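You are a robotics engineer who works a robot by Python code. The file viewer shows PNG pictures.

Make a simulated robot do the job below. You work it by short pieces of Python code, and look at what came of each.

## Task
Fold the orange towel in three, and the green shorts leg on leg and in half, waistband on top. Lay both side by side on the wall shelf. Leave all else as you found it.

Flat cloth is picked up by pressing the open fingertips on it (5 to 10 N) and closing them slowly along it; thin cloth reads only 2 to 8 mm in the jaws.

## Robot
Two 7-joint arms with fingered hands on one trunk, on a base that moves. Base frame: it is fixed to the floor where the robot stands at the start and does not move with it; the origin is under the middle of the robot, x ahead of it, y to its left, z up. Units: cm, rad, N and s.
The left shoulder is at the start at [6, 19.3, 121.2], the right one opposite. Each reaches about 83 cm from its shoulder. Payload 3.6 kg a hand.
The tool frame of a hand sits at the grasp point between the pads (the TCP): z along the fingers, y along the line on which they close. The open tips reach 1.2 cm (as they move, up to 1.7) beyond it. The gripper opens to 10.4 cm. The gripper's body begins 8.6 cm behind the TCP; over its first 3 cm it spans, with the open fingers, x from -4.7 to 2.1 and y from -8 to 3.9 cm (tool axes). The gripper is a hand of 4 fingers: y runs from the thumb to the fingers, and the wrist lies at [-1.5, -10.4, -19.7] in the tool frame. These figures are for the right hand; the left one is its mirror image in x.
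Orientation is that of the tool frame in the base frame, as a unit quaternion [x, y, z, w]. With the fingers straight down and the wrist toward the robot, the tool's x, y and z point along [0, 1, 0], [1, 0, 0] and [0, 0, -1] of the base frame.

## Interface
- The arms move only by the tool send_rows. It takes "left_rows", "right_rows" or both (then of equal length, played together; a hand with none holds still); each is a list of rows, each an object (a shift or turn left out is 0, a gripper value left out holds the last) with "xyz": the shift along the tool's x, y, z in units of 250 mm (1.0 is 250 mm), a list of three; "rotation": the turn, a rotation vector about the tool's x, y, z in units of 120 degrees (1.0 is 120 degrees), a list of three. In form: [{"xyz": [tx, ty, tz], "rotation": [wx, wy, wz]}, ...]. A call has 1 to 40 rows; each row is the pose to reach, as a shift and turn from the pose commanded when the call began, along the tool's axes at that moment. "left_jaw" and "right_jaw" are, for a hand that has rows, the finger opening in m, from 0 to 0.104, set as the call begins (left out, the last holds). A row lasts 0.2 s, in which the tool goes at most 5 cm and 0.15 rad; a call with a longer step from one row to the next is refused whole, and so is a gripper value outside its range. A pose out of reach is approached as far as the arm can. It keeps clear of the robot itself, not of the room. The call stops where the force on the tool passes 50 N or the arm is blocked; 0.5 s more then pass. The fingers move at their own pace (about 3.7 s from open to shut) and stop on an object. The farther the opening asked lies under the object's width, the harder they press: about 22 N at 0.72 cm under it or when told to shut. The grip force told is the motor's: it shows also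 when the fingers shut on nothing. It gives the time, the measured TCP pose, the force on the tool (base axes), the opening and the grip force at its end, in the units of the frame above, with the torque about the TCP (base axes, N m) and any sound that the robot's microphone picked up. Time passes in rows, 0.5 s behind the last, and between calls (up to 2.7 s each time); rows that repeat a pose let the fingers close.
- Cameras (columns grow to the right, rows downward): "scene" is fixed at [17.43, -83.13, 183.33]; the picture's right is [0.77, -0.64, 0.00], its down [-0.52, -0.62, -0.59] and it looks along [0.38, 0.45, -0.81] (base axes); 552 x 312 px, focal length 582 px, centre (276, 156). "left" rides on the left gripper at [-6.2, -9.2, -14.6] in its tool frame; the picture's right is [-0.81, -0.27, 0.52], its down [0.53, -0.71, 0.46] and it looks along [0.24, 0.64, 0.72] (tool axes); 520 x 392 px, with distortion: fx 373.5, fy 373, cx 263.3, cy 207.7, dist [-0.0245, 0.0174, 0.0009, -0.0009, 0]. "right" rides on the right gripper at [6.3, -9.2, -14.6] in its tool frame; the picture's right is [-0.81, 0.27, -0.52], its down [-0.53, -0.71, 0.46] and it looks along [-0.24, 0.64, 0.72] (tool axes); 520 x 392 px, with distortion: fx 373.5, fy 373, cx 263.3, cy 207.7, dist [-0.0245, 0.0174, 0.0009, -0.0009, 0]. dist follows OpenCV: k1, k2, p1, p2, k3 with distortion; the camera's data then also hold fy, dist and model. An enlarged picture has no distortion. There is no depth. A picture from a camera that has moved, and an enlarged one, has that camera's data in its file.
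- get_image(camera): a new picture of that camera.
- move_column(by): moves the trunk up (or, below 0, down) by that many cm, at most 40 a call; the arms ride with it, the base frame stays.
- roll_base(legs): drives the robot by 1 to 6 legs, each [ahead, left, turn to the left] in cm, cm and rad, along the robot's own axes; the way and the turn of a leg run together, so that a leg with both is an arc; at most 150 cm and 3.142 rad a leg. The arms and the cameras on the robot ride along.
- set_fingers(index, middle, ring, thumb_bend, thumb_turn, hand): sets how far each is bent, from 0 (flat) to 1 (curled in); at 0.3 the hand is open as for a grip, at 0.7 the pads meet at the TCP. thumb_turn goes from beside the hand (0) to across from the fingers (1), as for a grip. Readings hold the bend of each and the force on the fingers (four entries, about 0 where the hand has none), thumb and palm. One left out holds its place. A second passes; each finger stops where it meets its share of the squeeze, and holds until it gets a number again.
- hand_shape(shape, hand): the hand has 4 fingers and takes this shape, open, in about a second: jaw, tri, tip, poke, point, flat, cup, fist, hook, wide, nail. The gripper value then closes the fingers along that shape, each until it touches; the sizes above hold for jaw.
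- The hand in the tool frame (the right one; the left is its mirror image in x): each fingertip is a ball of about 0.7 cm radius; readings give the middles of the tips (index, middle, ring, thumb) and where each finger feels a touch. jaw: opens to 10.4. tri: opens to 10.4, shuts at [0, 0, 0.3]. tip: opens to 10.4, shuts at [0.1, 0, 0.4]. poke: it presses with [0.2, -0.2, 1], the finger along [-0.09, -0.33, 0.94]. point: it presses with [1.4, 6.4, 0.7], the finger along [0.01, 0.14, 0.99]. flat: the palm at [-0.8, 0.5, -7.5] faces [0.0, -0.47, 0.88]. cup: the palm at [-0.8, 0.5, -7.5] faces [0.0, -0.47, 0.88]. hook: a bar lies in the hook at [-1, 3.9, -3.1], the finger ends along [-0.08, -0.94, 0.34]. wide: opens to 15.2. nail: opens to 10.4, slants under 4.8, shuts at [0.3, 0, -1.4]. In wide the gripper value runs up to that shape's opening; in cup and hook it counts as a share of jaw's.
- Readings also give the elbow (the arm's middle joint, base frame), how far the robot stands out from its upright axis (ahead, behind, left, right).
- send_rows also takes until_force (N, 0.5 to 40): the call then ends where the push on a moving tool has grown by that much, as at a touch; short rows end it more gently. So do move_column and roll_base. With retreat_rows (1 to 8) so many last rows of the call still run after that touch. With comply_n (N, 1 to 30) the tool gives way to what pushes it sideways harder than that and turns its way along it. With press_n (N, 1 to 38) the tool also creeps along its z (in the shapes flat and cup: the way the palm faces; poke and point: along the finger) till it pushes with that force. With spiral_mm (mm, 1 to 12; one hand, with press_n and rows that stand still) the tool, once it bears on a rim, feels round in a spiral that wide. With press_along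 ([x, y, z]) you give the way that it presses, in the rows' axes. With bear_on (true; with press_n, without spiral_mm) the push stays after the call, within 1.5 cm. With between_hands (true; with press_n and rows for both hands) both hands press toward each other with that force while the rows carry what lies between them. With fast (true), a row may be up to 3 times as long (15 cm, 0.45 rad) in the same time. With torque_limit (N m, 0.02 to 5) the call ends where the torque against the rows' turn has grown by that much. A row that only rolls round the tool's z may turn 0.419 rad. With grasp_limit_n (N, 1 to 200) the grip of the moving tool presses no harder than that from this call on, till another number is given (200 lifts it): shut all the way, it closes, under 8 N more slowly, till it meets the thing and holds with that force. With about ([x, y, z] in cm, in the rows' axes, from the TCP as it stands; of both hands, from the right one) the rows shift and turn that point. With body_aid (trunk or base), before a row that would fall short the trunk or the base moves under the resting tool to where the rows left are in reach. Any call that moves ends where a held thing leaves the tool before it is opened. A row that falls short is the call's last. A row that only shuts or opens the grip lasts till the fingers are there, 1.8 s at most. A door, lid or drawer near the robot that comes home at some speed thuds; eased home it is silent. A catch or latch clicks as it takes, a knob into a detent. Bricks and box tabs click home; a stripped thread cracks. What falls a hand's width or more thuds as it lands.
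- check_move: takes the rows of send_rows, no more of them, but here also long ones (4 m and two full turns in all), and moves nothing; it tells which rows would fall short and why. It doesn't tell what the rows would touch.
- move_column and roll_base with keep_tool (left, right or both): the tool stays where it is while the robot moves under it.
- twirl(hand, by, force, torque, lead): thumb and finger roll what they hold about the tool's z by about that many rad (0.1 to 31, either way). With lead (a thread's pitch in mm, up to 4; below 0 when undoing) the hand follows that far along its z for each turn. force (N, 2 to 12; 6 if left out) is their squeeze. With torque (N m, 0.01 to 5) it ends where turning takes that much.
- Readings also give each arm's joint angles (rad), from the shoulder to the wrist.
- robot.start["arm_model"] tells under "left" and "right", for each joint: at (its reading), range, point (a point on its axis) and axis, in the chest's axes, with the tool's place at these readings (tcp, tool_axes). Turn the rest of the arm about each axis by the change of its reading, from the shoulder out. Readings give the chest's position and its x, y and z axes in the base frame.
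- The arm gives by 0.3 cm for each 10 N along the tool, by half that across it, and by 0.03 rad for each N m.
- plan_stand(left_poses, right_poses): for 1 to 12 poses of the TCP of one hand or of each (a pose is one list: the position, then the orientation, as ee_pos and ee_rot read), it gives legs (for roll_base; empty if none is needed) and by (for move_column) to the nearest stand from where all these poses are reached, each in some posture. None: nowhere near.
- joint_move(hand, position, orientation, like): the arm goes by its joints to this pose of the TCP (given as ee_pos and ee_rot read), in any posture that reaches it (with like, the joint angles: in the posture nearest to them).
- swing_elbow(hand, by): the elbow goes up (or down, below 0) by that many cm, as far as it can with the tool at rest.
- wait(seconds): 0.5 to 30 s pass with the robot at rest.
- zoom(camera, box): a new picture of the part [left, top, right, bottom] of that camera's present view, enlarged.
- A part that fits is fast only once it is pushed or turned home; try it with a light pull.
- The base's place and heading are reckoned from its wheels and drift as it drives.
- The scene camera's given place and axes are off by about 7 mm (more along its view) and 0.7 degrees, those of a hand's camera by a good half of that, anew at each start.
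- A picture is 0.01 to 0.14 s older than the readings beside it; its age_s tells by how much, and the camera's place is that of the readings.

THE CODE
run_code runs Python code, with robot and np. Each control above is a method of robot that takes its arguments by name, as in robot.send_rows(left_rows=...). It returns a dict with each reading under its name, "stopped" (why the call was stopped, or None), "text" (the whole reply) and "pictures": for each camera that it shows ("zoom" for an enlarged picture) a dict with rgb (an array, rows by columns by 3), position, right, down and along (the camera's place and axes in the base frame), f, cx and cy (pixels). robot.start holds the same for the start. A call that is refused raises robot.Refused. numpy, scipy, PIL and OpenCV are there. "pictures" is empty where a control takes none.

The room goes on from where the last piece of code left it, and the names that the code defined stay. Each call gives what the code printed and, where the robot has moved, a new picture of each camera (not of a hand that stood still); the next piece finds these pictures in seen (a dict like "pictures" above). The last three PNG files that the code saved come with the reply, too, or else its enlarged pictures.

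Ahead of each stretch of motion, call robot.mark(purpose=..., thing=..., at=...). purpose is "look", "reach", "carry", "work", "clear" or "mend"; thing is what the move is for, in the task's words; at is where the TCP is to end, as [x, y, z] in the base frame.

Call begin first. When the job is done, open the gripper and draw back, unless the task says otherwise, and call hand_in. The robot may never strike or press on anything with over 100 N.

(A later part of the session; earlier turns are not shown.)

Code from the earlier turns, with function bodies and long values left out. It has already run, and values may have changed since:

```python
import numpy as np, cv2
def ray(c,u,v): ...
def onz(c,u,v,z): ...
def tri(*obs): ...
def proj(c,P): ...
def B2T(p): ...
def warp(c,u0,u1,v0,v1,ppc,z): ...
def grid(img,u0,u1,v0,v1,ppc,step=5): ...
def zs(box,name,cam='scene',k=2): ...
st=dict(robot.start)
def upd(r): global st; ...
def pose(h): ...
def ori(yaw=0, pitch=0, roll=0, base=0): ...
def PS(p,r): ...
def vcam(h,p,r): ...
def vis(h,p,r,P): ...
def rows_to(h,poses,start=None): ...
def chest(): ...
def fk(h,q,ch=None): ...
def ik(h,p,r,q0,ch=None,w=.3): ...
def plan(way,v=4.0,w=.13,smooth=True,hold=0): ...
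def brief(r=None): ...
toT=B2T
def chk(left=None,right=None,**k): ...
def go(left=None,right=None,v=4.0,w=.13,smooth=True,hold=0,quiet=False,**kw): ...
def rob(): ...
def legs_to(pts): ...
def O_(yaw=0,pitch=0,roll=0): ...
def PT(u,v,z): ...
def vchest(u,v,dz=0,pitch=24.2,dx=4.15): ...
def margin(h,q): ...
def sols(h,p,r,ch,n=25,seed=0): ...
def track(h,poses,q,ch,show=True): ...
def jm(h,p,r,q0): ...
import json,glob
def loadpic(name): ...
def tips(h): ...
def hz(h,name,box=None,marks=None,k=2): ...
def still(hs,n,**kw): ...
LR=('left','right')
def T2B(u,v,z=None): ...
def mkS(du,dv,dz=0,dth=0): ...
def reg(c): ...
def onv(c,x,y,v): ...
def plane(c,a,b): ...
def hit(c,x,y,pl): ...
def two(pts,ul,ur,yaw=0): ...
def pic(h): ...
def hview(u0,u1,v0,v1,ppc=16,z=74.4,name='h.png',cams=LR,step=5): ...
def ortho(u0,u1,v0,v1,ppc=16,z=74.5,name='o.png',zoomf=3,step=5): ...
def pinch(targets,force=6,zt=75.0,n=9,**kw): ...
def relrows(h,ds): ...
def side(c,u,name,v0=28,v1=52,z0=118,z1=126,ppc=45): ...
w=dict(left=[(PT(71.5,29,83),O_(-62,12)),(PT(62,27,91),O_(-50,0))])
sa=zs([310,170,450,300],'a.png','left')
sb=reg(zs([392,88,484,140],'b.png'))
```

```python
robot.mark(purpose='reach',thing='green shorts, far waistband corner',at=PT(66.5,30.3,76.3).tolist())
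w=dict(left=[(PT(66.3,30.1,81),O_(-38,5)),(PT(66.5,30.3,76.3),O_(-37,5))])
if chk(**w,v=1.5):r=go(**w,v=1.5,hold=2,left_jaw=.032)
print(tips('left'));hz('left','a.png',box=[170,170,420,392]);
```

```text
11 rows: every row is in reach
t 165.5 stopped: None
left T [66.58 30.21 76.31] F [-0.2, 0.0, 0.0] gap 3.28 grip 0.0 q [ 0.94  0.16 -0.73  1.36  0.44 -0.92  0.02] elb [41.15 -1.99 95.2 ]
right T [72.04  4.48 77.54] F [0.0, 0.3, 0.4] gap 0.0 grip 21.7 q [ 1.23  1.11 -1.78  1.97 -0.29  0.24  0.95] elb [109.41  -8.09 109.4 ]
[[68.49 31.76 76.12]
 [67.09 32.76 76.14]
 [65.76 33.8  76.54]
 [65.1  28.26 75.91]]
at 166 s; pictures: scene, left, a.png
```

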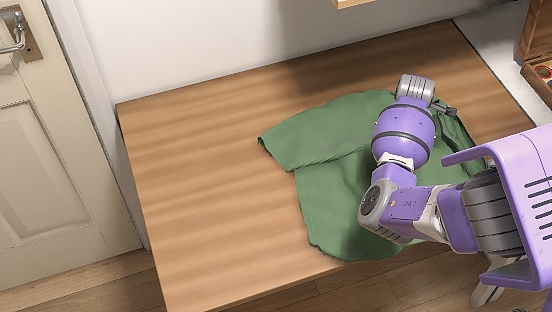

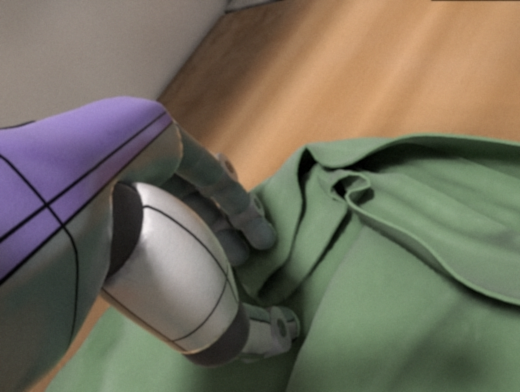

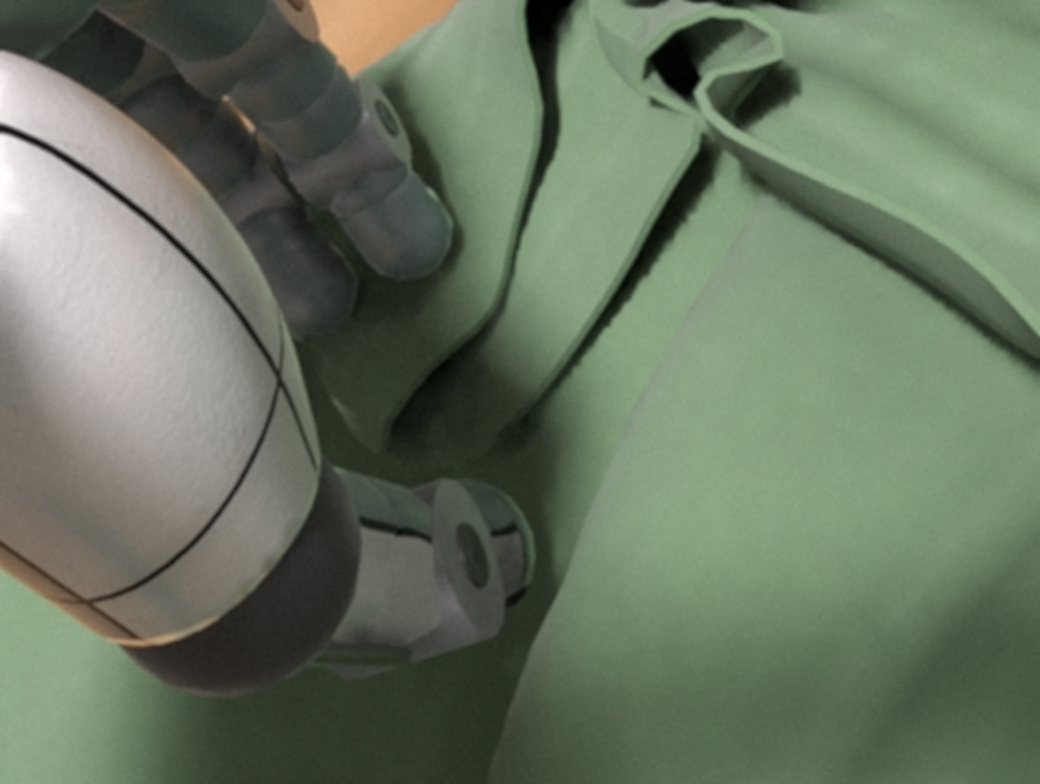

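```python
ds=[(0,0,-min(i,2)*.15) for i in range(1,10)]
r=upd(robot.send_rows(left_rows=relrows('left',ds),left_jaw=0));brief(r)
robot.mark(purpose='work',thing='green shorts: unfold the far waistband corner',at=PT(70,33.5,84).tolist())
r=go(left=[(PT(67.3,30.7,79.5),O_(-37,5)),(PT(70,33.5,84),O_(-37,12))],v=1.3,hold=1)
zs([200,130,520,392],'a.png','left');
```

```text
t 167.8 stopped: None
left T [66.53 30.25 76.04] F [0.3, -0.1, 0.6] gap 0.0 grip 22.0 q [ 0.94  0.16 -0.73  1.35  0.44 -0.92  0.02] elb [41.19 -2.08 95.2 ]
right T [72.04  4.48 77.54] F [-0.1, 0.1, 0.4] gap 0.0 grip 21.8 q [ 1.23  1.11 -1.78  1.97 -0.29  0.24  0.95] elb [109.41  -8.09 109.4 ]
t 169.9 stopped: None
left T [69.98 33.53 84.01] F [-0.1, 0.2, -0.2] gap 0.0 grip 2.9 q [ 1.02  0.11 -0.7   1.41  0.42 -0.96  0.05] elb [42.88  0.25 96.7 ]
right T [72.03  4.47 77.54] F [-0.1, 0.3, 0.4] gap 0.0 grip 22.0 q [ 1.23  1.11 -1.78  1.97 -0.29  0.24  0.95] elb [109.41  -8.09 109.4 ]
at 170 s; pictures: scene, left, a.png
```

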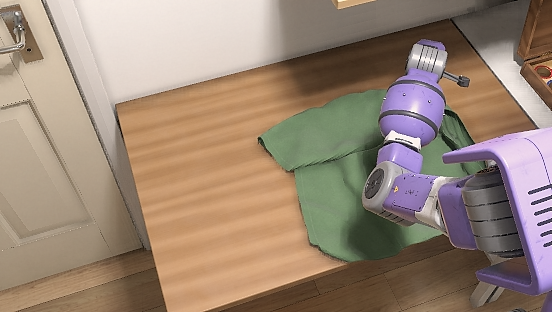

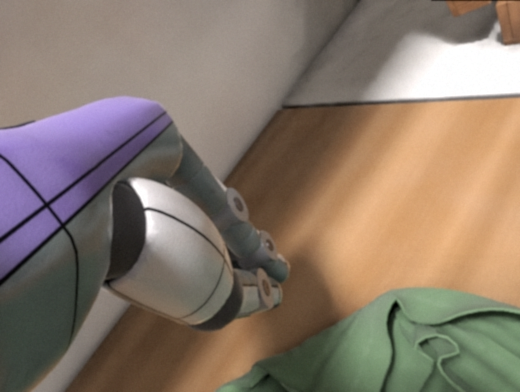

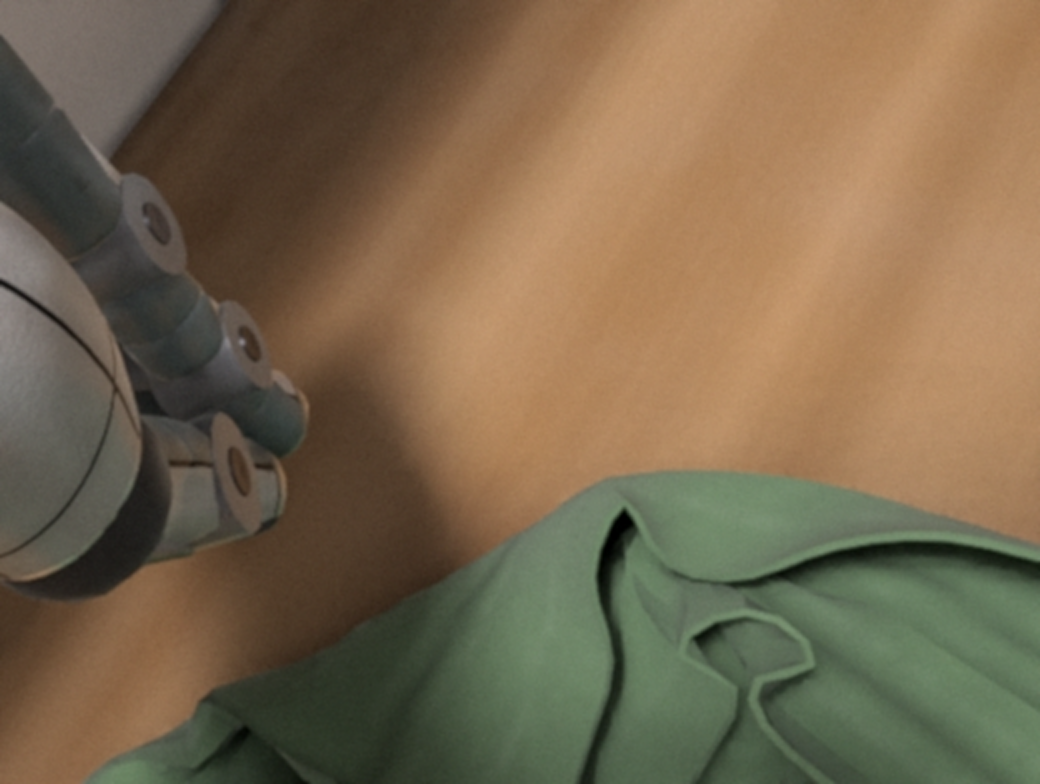

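```python
robot.mark(purpose='mend',thing='green shorts, far waistband corner',at=PT(67.8,26.5,80).tolist())
w=dict(left=[(PT(68.5,29,83),O_(-22,25)),(PT(67.8,26.3,80.3),O_(-10,35))])
if chk(**w,v=1.5,w=.1):r=go(**w,v=1.5,w=.1,hold=2,left_jaw=.03)
print(tips('left'));sa=zs([200,170,440,392],'a.png','left');sb=reg(zs([392,80,484,132],'b.png'));
```

```text
7 rows: every row is in reach
t 172.3 stopped: None
left T [67.84 26.22 80.18] F [0.1, 0.5, 0.4] gap 3.12 grip 0.0 q [ 0.52  0.1  -0.76  1.67 -0.8  -0.72  1.01] elb [ 43.06 -14.08  90.3 ]
right T [72.03  4.49 77.54] F [-0.1, 0.2, 0.4] gap 0.0 grip 22.2 q [ 1.23  1.11 -1.78  1.97 -0.29  0.24  0.95] elb [109.41  -8.09 109.4 ]
[[68.79 28.09 81.11]
 [67.08 28.39 81.09]
 [65.43 28.52 81.46]
 [67.57 24.51 78.62]]
at 172 s; pictures: scene, left, a.png, b.png
```

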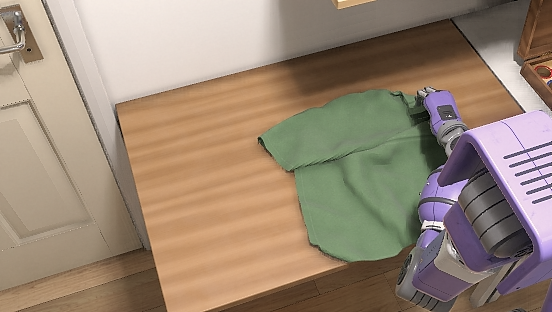

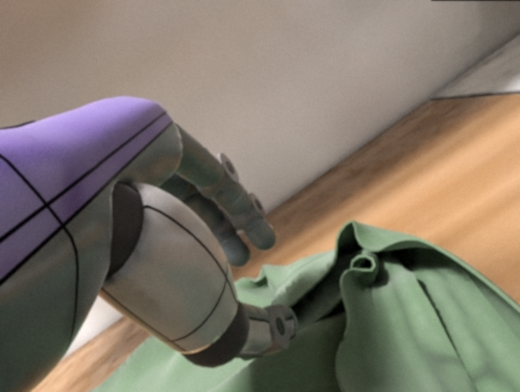

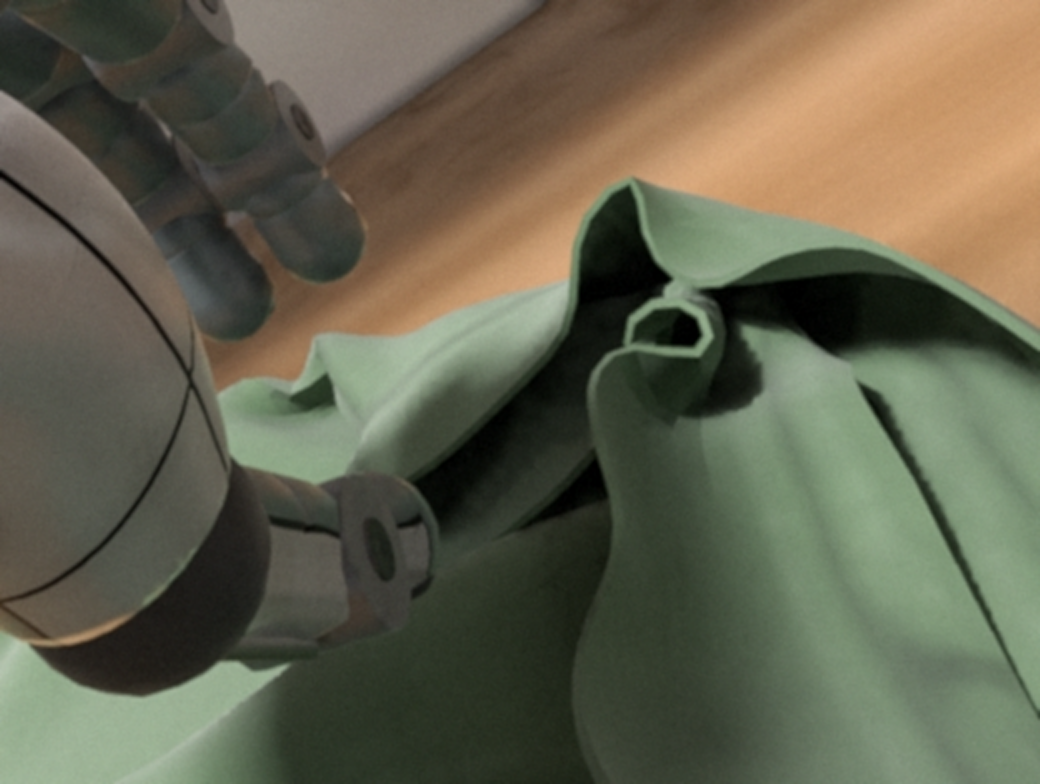

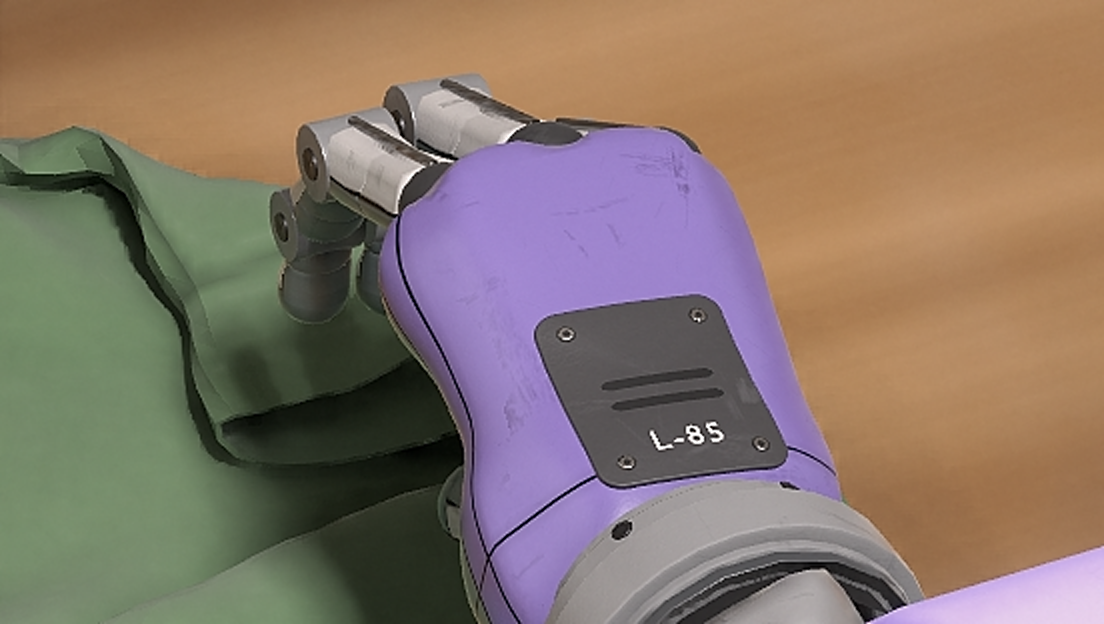

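```python
def curve3(c1,pts1,c2,poly2):
    out=[];poly=np.array(poly2,float)/2;t=np.linspace(0,1,200);dd=np.r_[0,np.cumsum(np.linalg.norm(np.diff(poly,axis=0),axis=1))];dd/=dd[-1]
    Q=np.stack([np.interp(t,dd,poly[:,k]) for k in(0,1)],1)
    for x,y in pts1:
        best=min((tri((c1,x/2,y/2),(c2,*q)) for q in Q),key=lambda z:z[1][0]);out.append((toT(best[0]),best[1][0]))
    return out
print('upper',curve3(sa,[(420,478),(450,450),(490,420)],sb,[(222,425),(280,408),(350,392),(415,360)]))
print('lower',curve3(sa,[(520,525),(560,480)],sb,[(222,445),(240,461),(300,463),(380,452),(455,437)]))
for z in(75.3,75.8,76.3,76.8):print(z,[toT(onz(sb,x/2,y/2,z))[:2] for x,y in[(220,428),(300,404),(380,377),(300,463),(400,448)]])
ortho(22,82,-8,50,15,name='a.png',zoomf=3.5);
```

```text
upper [(array([67.49, 29.72, 76.2 ]), 0.0), (array([68.22, 29.46, 76.5 ]), 0.0), (array([69.1 , 29.67, 76.4 ]), 0.0)]
lower [(array([68.46, 29.12, 74.8 ]), 0.0), (array([69.52, 28.55, 75.4 ]), 0.0)]
75.3 [array([66.04, 30.32]), array([67.86, 30.35]), array([69.73, 30.45]), array([67.13, 28.96]), array([69.21, 28.64])]
75.8 [array([65.76, 29.98]), array([67.57, 30.  ]), array([69.43, 30.1 ]), array([66.84, 28.62]), array([68.92, 28.3 ])]
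76.3 [array([65.47, 29.63]), array([67.28, 29.66]), array([69.13, 29.75]), array([66.55, 28.28]), array([68.62, 27.96])]
76.8 [array([65.19, 29.28]), array([66.99, 29.31]), array([68.83, 29.4 ]), array([66.27, 27.94]), array([68.32, 27.62])]
at 172 s; pictures: a.png
```

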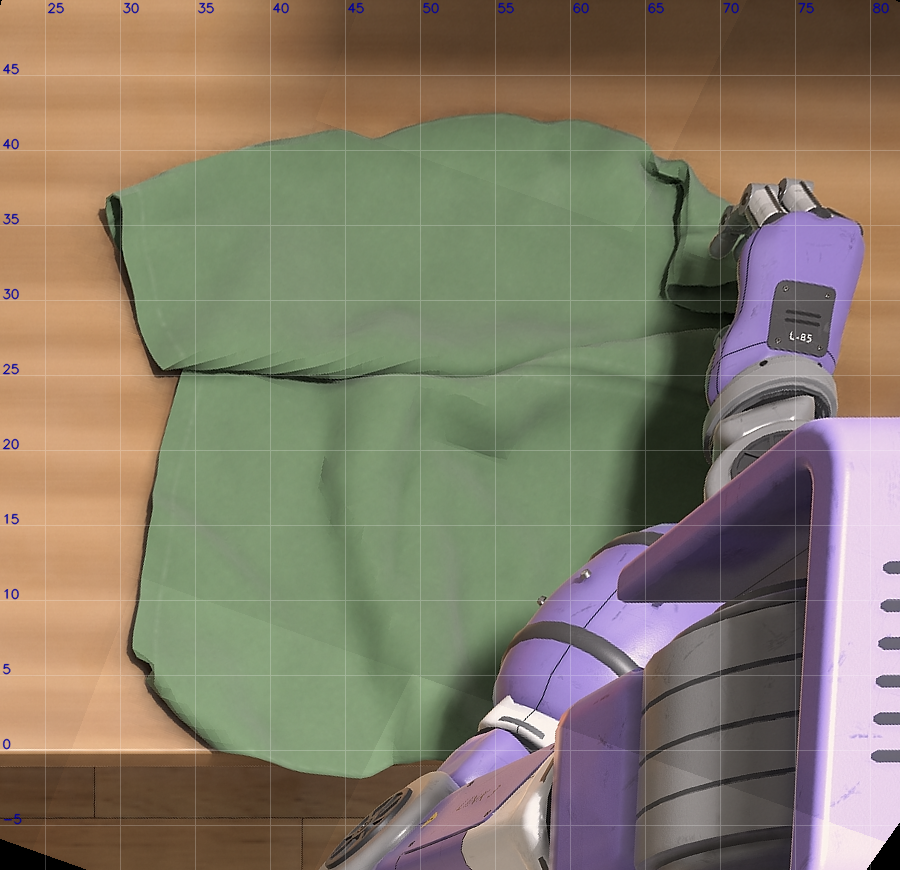

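```python
robot.mark(purpose='mend',thing='green shorts, far waistband corner',at=PT(67.7,32.3,77.15).tolist())
r=go(left=[(PT(67.8,29.4,77.3),O_(-10,35)),(PT(67.7,32.3,77.15),O_(-10,35))],v=.8,hold=1)
print(tips('left'));sa=zs([200,170,440,392],'a.png','left');sb=reg(zs([392,80,484,132],'b.png'));
```

```text
t 174.7 stopped: None
left T [67.65 32.36 77.29] F [0.2, 0.1, 0.4] gap 3.12 grip 0.0 q [ 0.66  0.03 -0.69  1.36 -0.85 -0.56  1.11] elb [45.26 -9.64 91.4 ]
right T [72.03  4.47 77.54] F [-0.2, 0.3, 0.5] gap 0.0 grip 22.2 q [ 1.23  1.11 -1.78  1.97 -0.29  0.24  0.95] elb [109.41  -8.09 109.4 ]
[[68.61 34.22 78.21]
 [66.89 34.53 78.19]
 [65.24 34.66 78.56]
 [67.38 30.65 75.74]]
at 175 s; pictures: scene, left, a.png, b.png
```

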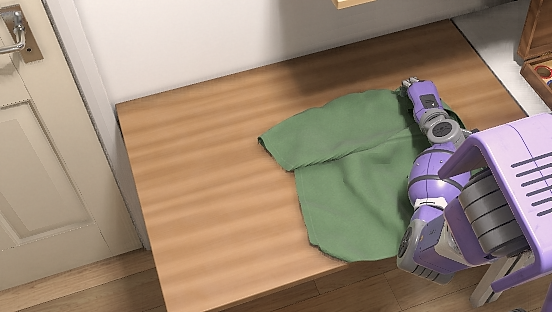

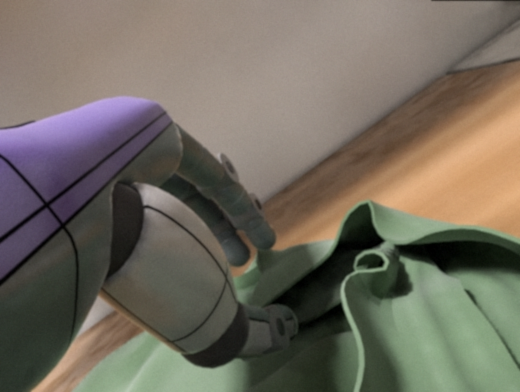

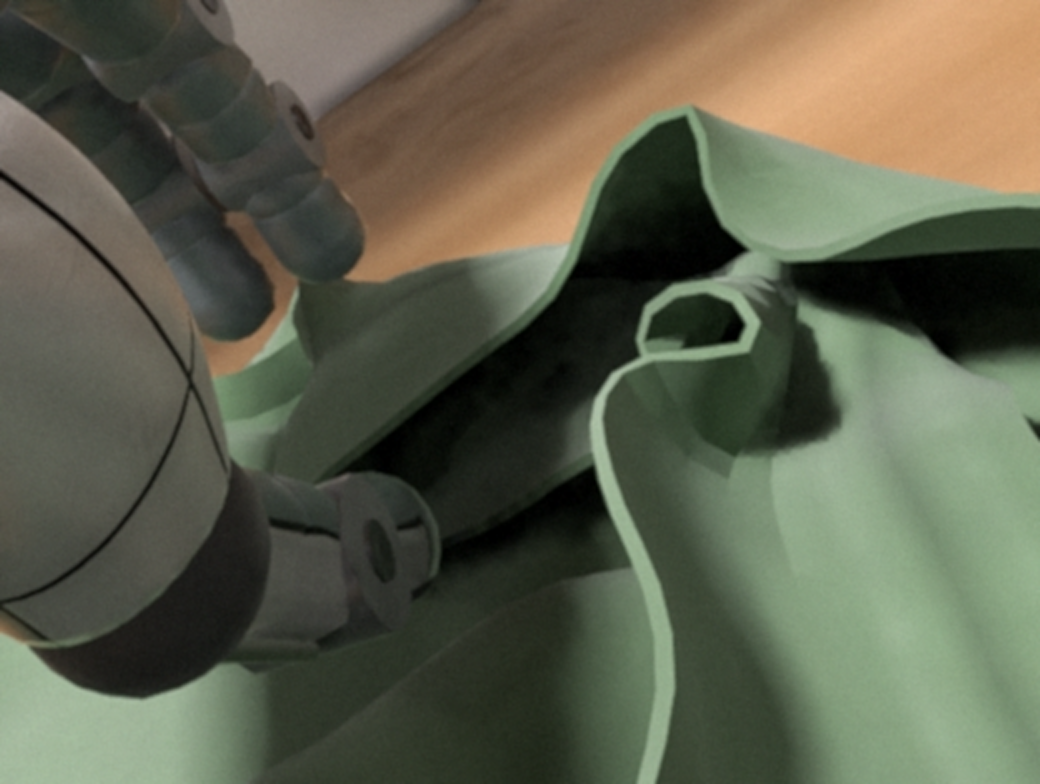

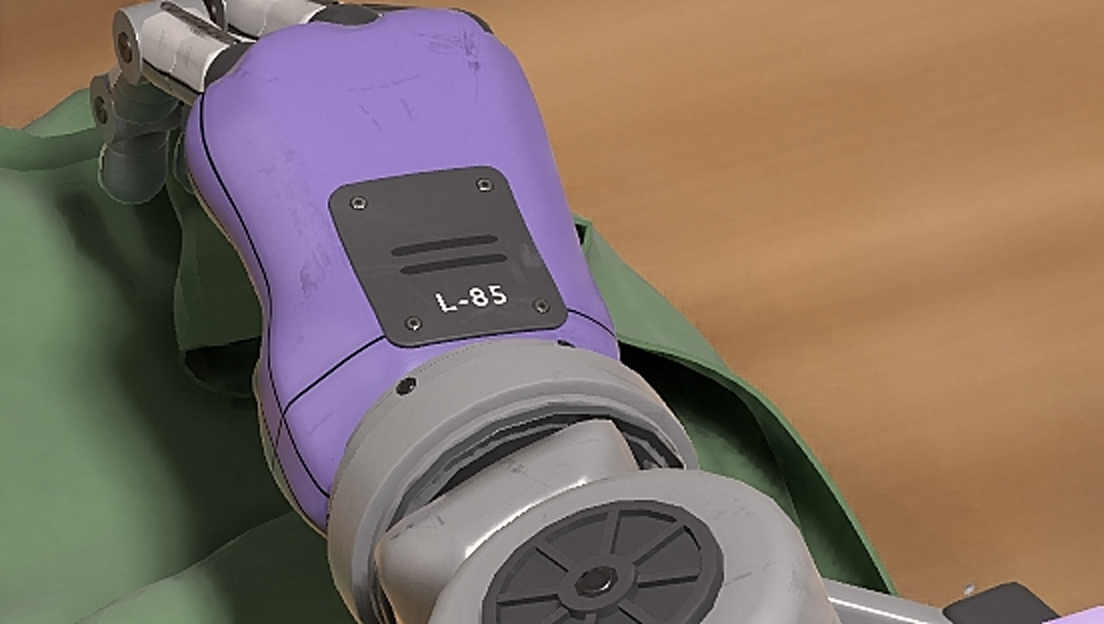

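```python
r=go(left=[(PT(67.5,33.3,77.2),O_(-10,35))],v=.5,quiet=True)
r=still(['left'],9,left_jaw=0);brief(r)
robot.mark(purpose='work',thing='green shorts: unfold the far waistband corner',at=PT(70,34.5,83).tolist())
r=go(left=[(PT(68.2,33.3,80),O_(-14,32)),(PT(70,34.5,83),O_(-22,27))],v=1.2,hold=1)
zs([200,130,520,392],'a.png','left');
```

```text
t 179.2 stopped: None
left T [67.54 33.31 77.1 ] F [0.0, 0.1, 0.4] gap 0.0 grip 22.3 q [ 0.69  0.02 -0.68  1.32 -0.85 -0.55  1.12] elb [45.52 -8.9  91.6 ]
right T [72.03  4.47 77.54] F [0.0, 0.2, 0.4] gap 0.0 grip 22.5 q [ 1.23  1.11 -1.78  1.97 -0.29  0.24  0.95] elb [109.41  -8.09 109.4 ]
t 181.0 stopped: None
left T [70.01 34.49 83.02] F [0.1, 0.2, -0.3] gap 0.0 grip 21.9 q [ 0.94  0.18 -0.88  1.47 -0.15 -0.72  0.73] elb [41.09 -2.12 95.  ]
right T [72.03  4.47 77.54] F [-0.1, 0.3, 0.4] gap 0.0 grip 21.9 q [ 1.24  1.11 -1.78  1.97 -0.29  0.24  0.96] elb [109.41  -8.09 109.3 ]
at 181 s; pictures: scene, left, a.png
```

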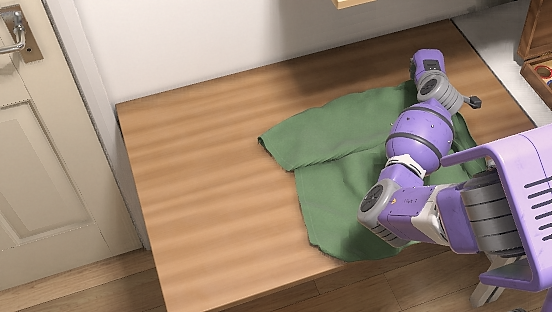

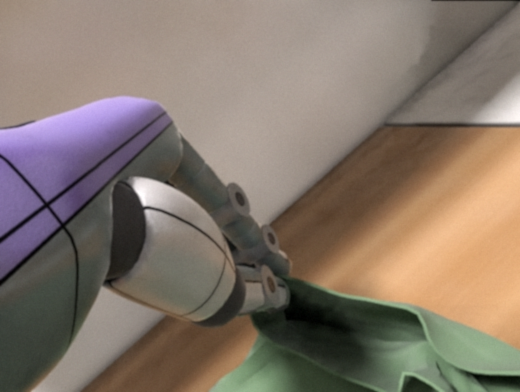

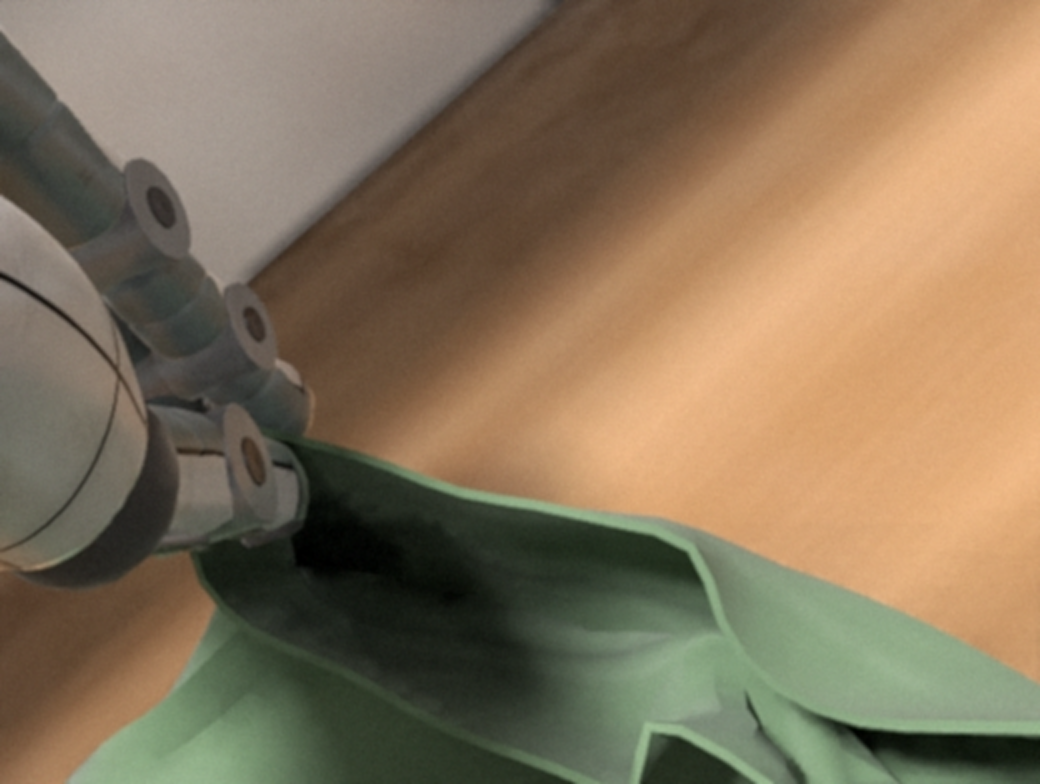

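```python
robot.mark(purpose='work',thing='green shorts: spread the waistband',at=PT(66,39,91).tolist())
w=dict(left=[(PT(66,38.6,91),O_(-28,27))],right=[(PT(66,6.5,91),O_(78,25))])
if chk(**w,v=1.5):r=go(**w,v=1.5,hold=2)
zs([220,170,520,392],'a.png','left');zs([330,50,500,200],'b.png');
```

```text
10 rows: every row is in reach
t 183.5 stopped: None
left T [65.96 38.57 91.02] F [-0.1, 0.0, -0.1] gap 0.0 grip 21.7 q [ 1.17  0.34 -0.9   1.53  0.28 -0.74  0.53] elb [ 36.07   2.53 100.1 ]
right T [66.04  6.48 90.93] F [0.2, 0.2, -0.2] gap 0.0 grip 21.7 q [ 1.95  1.03 -2.22  2.33 -0.19 -0.06  1.26] elb [108.32  -1.68 118.5 ]
at 184 s; pictures: scene, right, left, a.png, b.png
```

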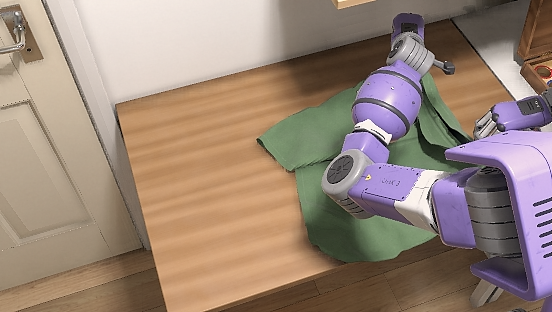

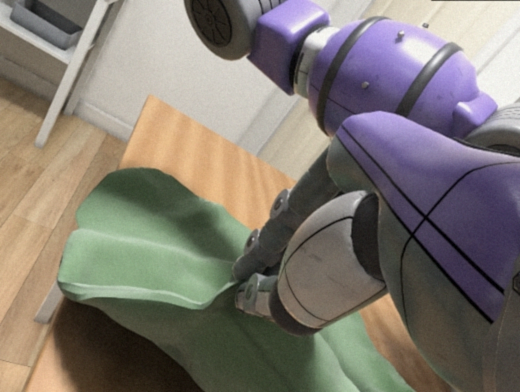

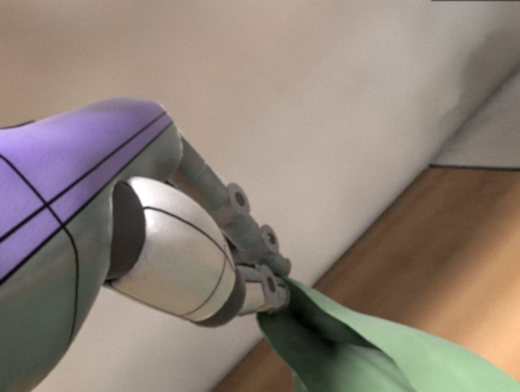

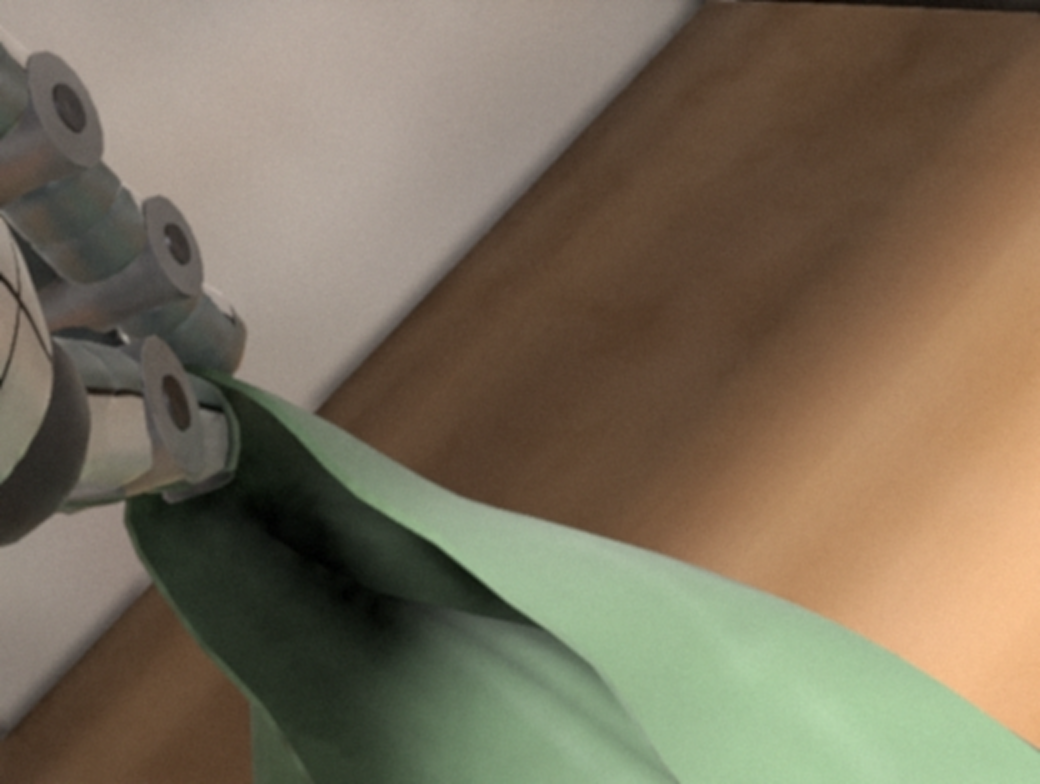

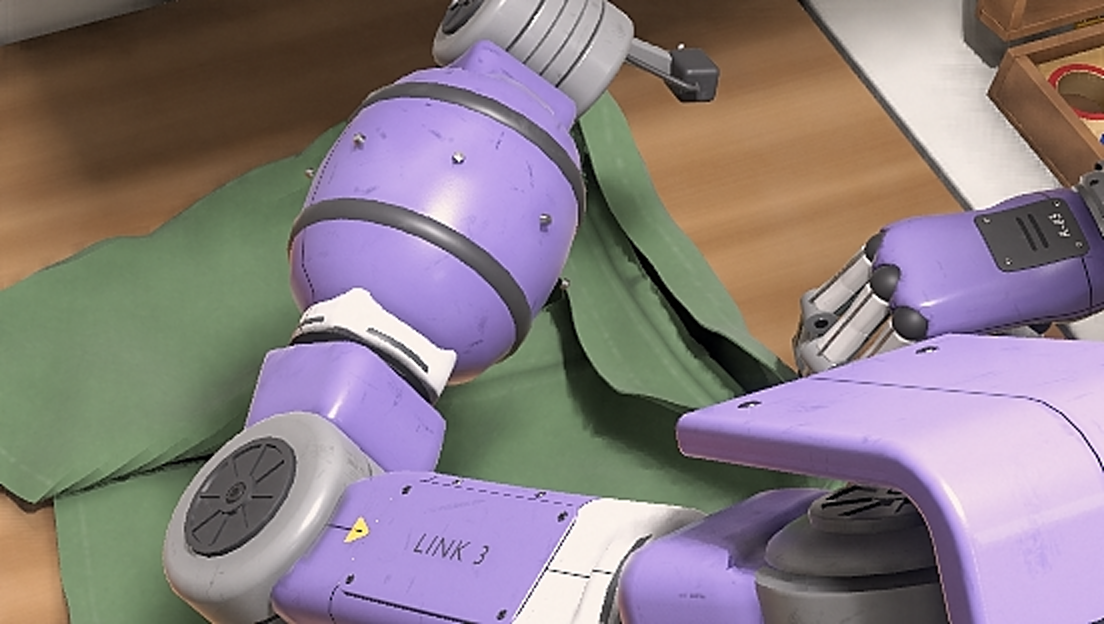

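```python
w=dict(left=[(PT(66,42.5,90),O_(-28,30))],right=[(PT(66,5,90),O_(78,25))])
if chk(**w,v=.5):r=go(**w,v=.5,hold=2,until_force=1.6)
zs([330,50,500,200],'b.png');
```

```text
9 rows: every row is in reach
t 186.2 stopped: stopped in row 7 (right hand): the force on the tool changed by as much as was asked; the commanded pose now lies on the row's line, as far along as the tool got
left T [66.   40.77 90.37] F [-0.7, -1.0, 0.0] gap 0.0 grip 22.3 q [ 1.2   0.31 -0.91  1.41  0.32 -0.64  0.49] elb [ 36.96   3.29 100.6 ]
right T [66.    5.66 90.42] F [0.5, 1.5, -0.2] gap 0.0 grip 22.4 q [ 1.93  1.03 -2.23  2.35 -0.2  -0.09  1.24] elb [108.35  -1.76 118.1 ]
at 186 s; pictures: scene, right, left, b.png
```

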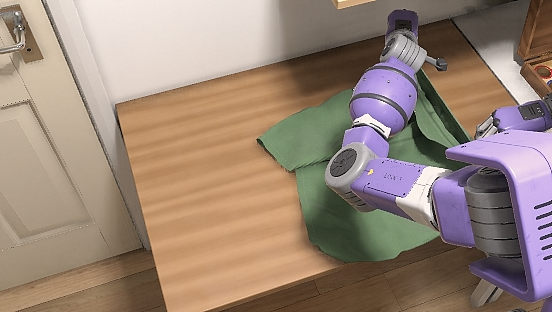

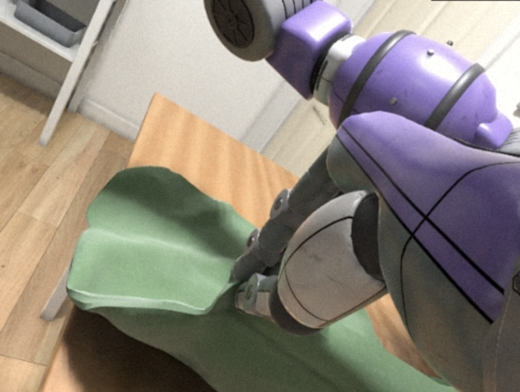

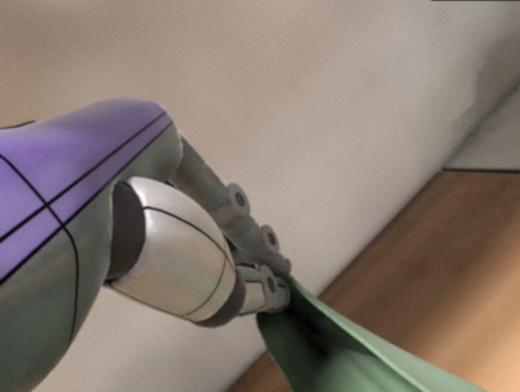

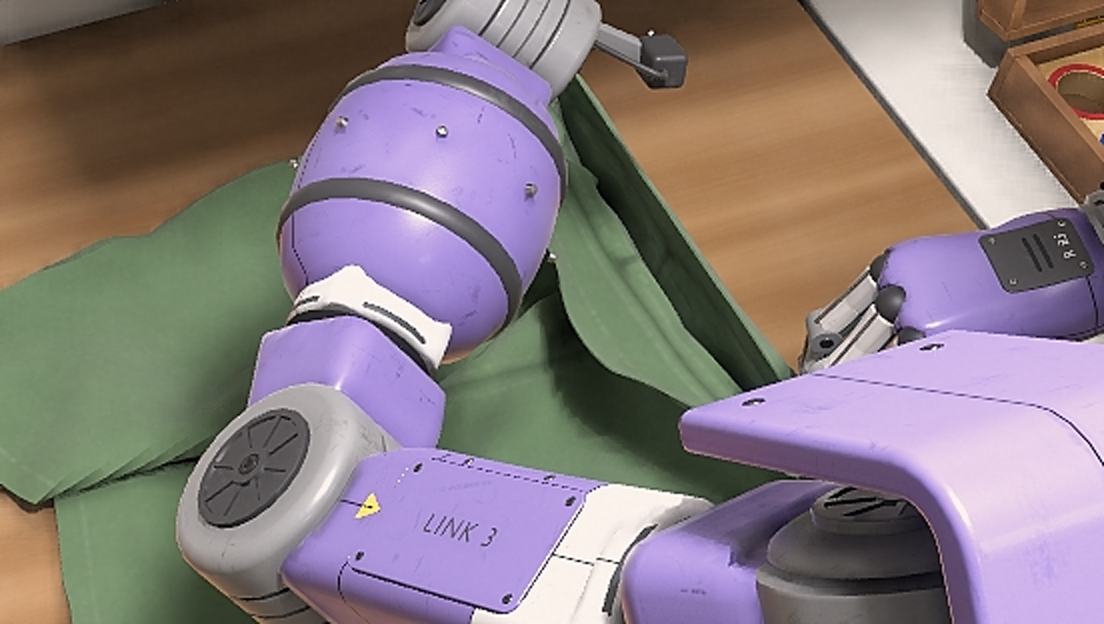

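```python
robot.mark(purpose='work',thing='green shorts: lay the waist flat',at=PT(76,41,77).tolist())
r=go(left=[(PT(70,41,89),O_(-28,28))],right=[(PT(70,6.3,89),O_(78,25))],v=1.5,quiet=True)
r=upd(robot.move_column(by=-7));brief(r);print(toT(st['chest position']),st['chest axes'])
w=dict(left=[(PT(76,41.2,76.8),O_(-28,22))],right=[(PT(76,6.6,76.8),O_(80,20))])
if chk(**w,v=1.2):r=go(**w,v=1.2,hold=1)
ortho(22,85,-8,52,14,name='a.png',zoomf=3);
```

```text
t 189.0 stopped: None
left T [70.04 41.05 82.19] F [-0.3, -0.3, -0.1] gap 0.0 grip 22.0 q [ 1.12  0.05 -0.61  1.4   0.2  -0.72  0.19] elb [44.42  1.57 89.1 ]
right T [70.01  6.28 82.08] F [0.3, 0.5, 0.2] gap 0.0 grip 21.2 q [ 2.03  1.18 -2.28  2.34 -0.07  0.03  1.01] elb [110.77  -4.28 111.  ]
[ 63.43 -19.54 114.84] [[0.3038, 0.8081, -0.5047], [-0.936, 0.3519, 0.0], [0.1776, 0.4724, 0.8633]]
7 rows: every row is in reach
t 191.1 stopped: None
left T [75.99 41.19 76.77] F [-0.5, 0.0, 0.3] gap 0.0 grip 22.3 q [ 1.23 -0.08 -0.76  1.06  0.1  -0.64  0.36] elb [48.9   3.86 91.6 ]
right T [75.94  6.58 76.75] F [-0.3, 0.2, 0.6] gap 0.0 grip 22.5 q [ 2.04  1.22 -2.4   2.16 -0.13  0.21  0.96] elb [111.31  -5.46 111.  ]
at 191 s; pictures: scene, right, left, a.png
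```

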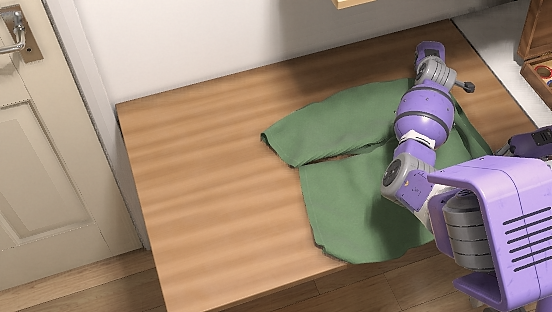

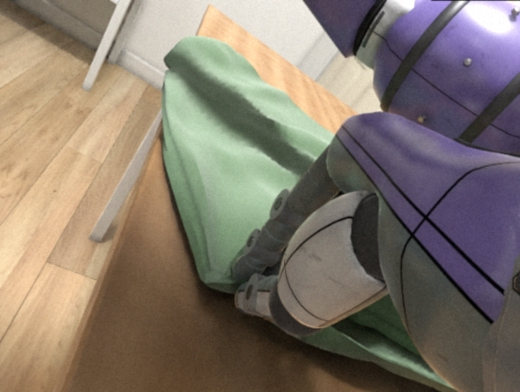

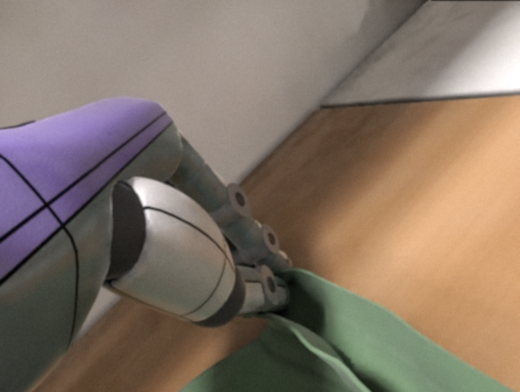

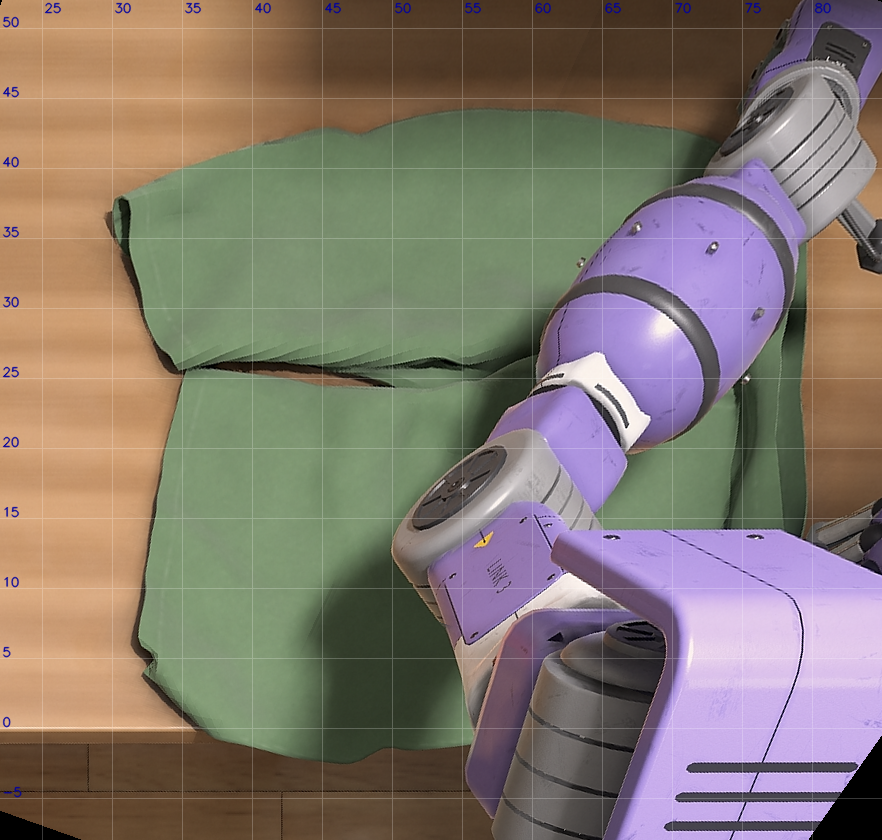

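```python
robot.mark(purpose='clear',thing='green shorts',at=PT(76,41,82).tolist())
r=still(LR,5,left_jaw=.03,right_jaw=.03)
robot.mark(purpose='reach',thing='green shorts, leg hems',at=PT(22,20,90).tolist())
w=dict(left=[(PT(76.3,40.8,82),O_(-28,22)),(PT(55,29,91),O_(-32,12)),(PT(22,21,90),O_(-40,0))],right=[(PT(77,6.6,81),O_(80,16)),(PT(80,13,88),O_(72,4)),(PT(82,21,90),O_(62,-5))])
if chk(**w,v=3.5):r=go(**w,v=3.5,hold=1,left_jaw=.036,right_jaw=.036)
ortho(22,85,-8,52,14,name='a.png',zoomf=3);
```

```text
19 rows: every row is in reach
t 197.5 stopped: None
left T [22.07 20.95 90.18] F [-0.2, -0.2, -0.2] gap 3.32 grip 0.0 q [ 0.5   1.34  0.13  1.71  1.72 -1.16 -0.64] elb [ 13.73 -14.9  106.9 ]
right T [81.93 21.1  90.01] F [0.0, -0.3, 0.2] gap 3.6 grip 0.1 q [ 2.49  1.08 -2.17  2.   -1.33  0.74  2.82] elb [109.14  -1.89 118.8 ]
at 197 s; pictures: scene, right, left, a.png
```

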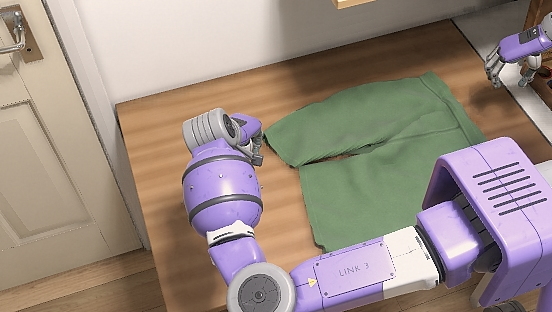

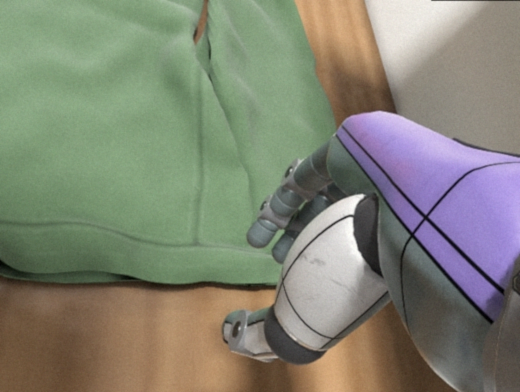

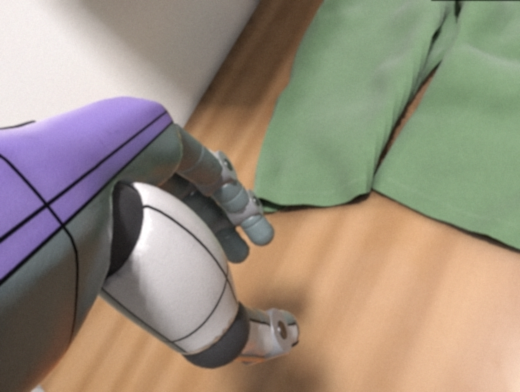

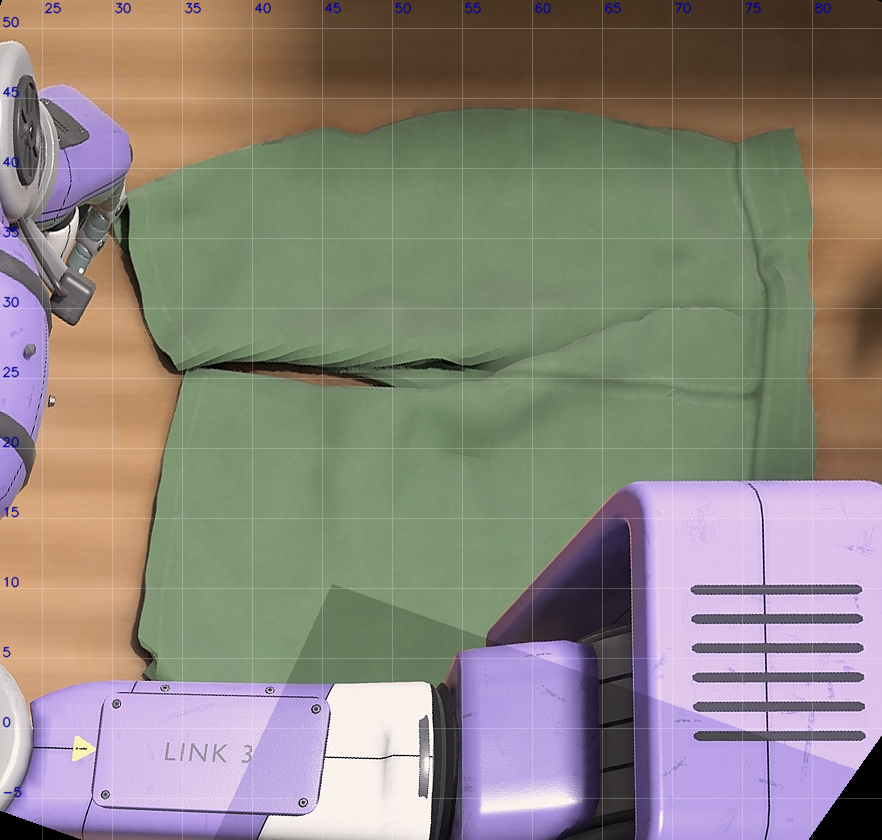

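```python
sa=zs([240,120,420,240],'a.png','left');sb=zs([330,0,520,200],'b.png','left');
sc=loadpic(sorted(glob.glob('pics/*_zoom.json'))[-1][5:-5])
c=zs([250,120,342,172],'c.png');
```

```text
at 197 s; pictures: a.png, b.png, c.png
```

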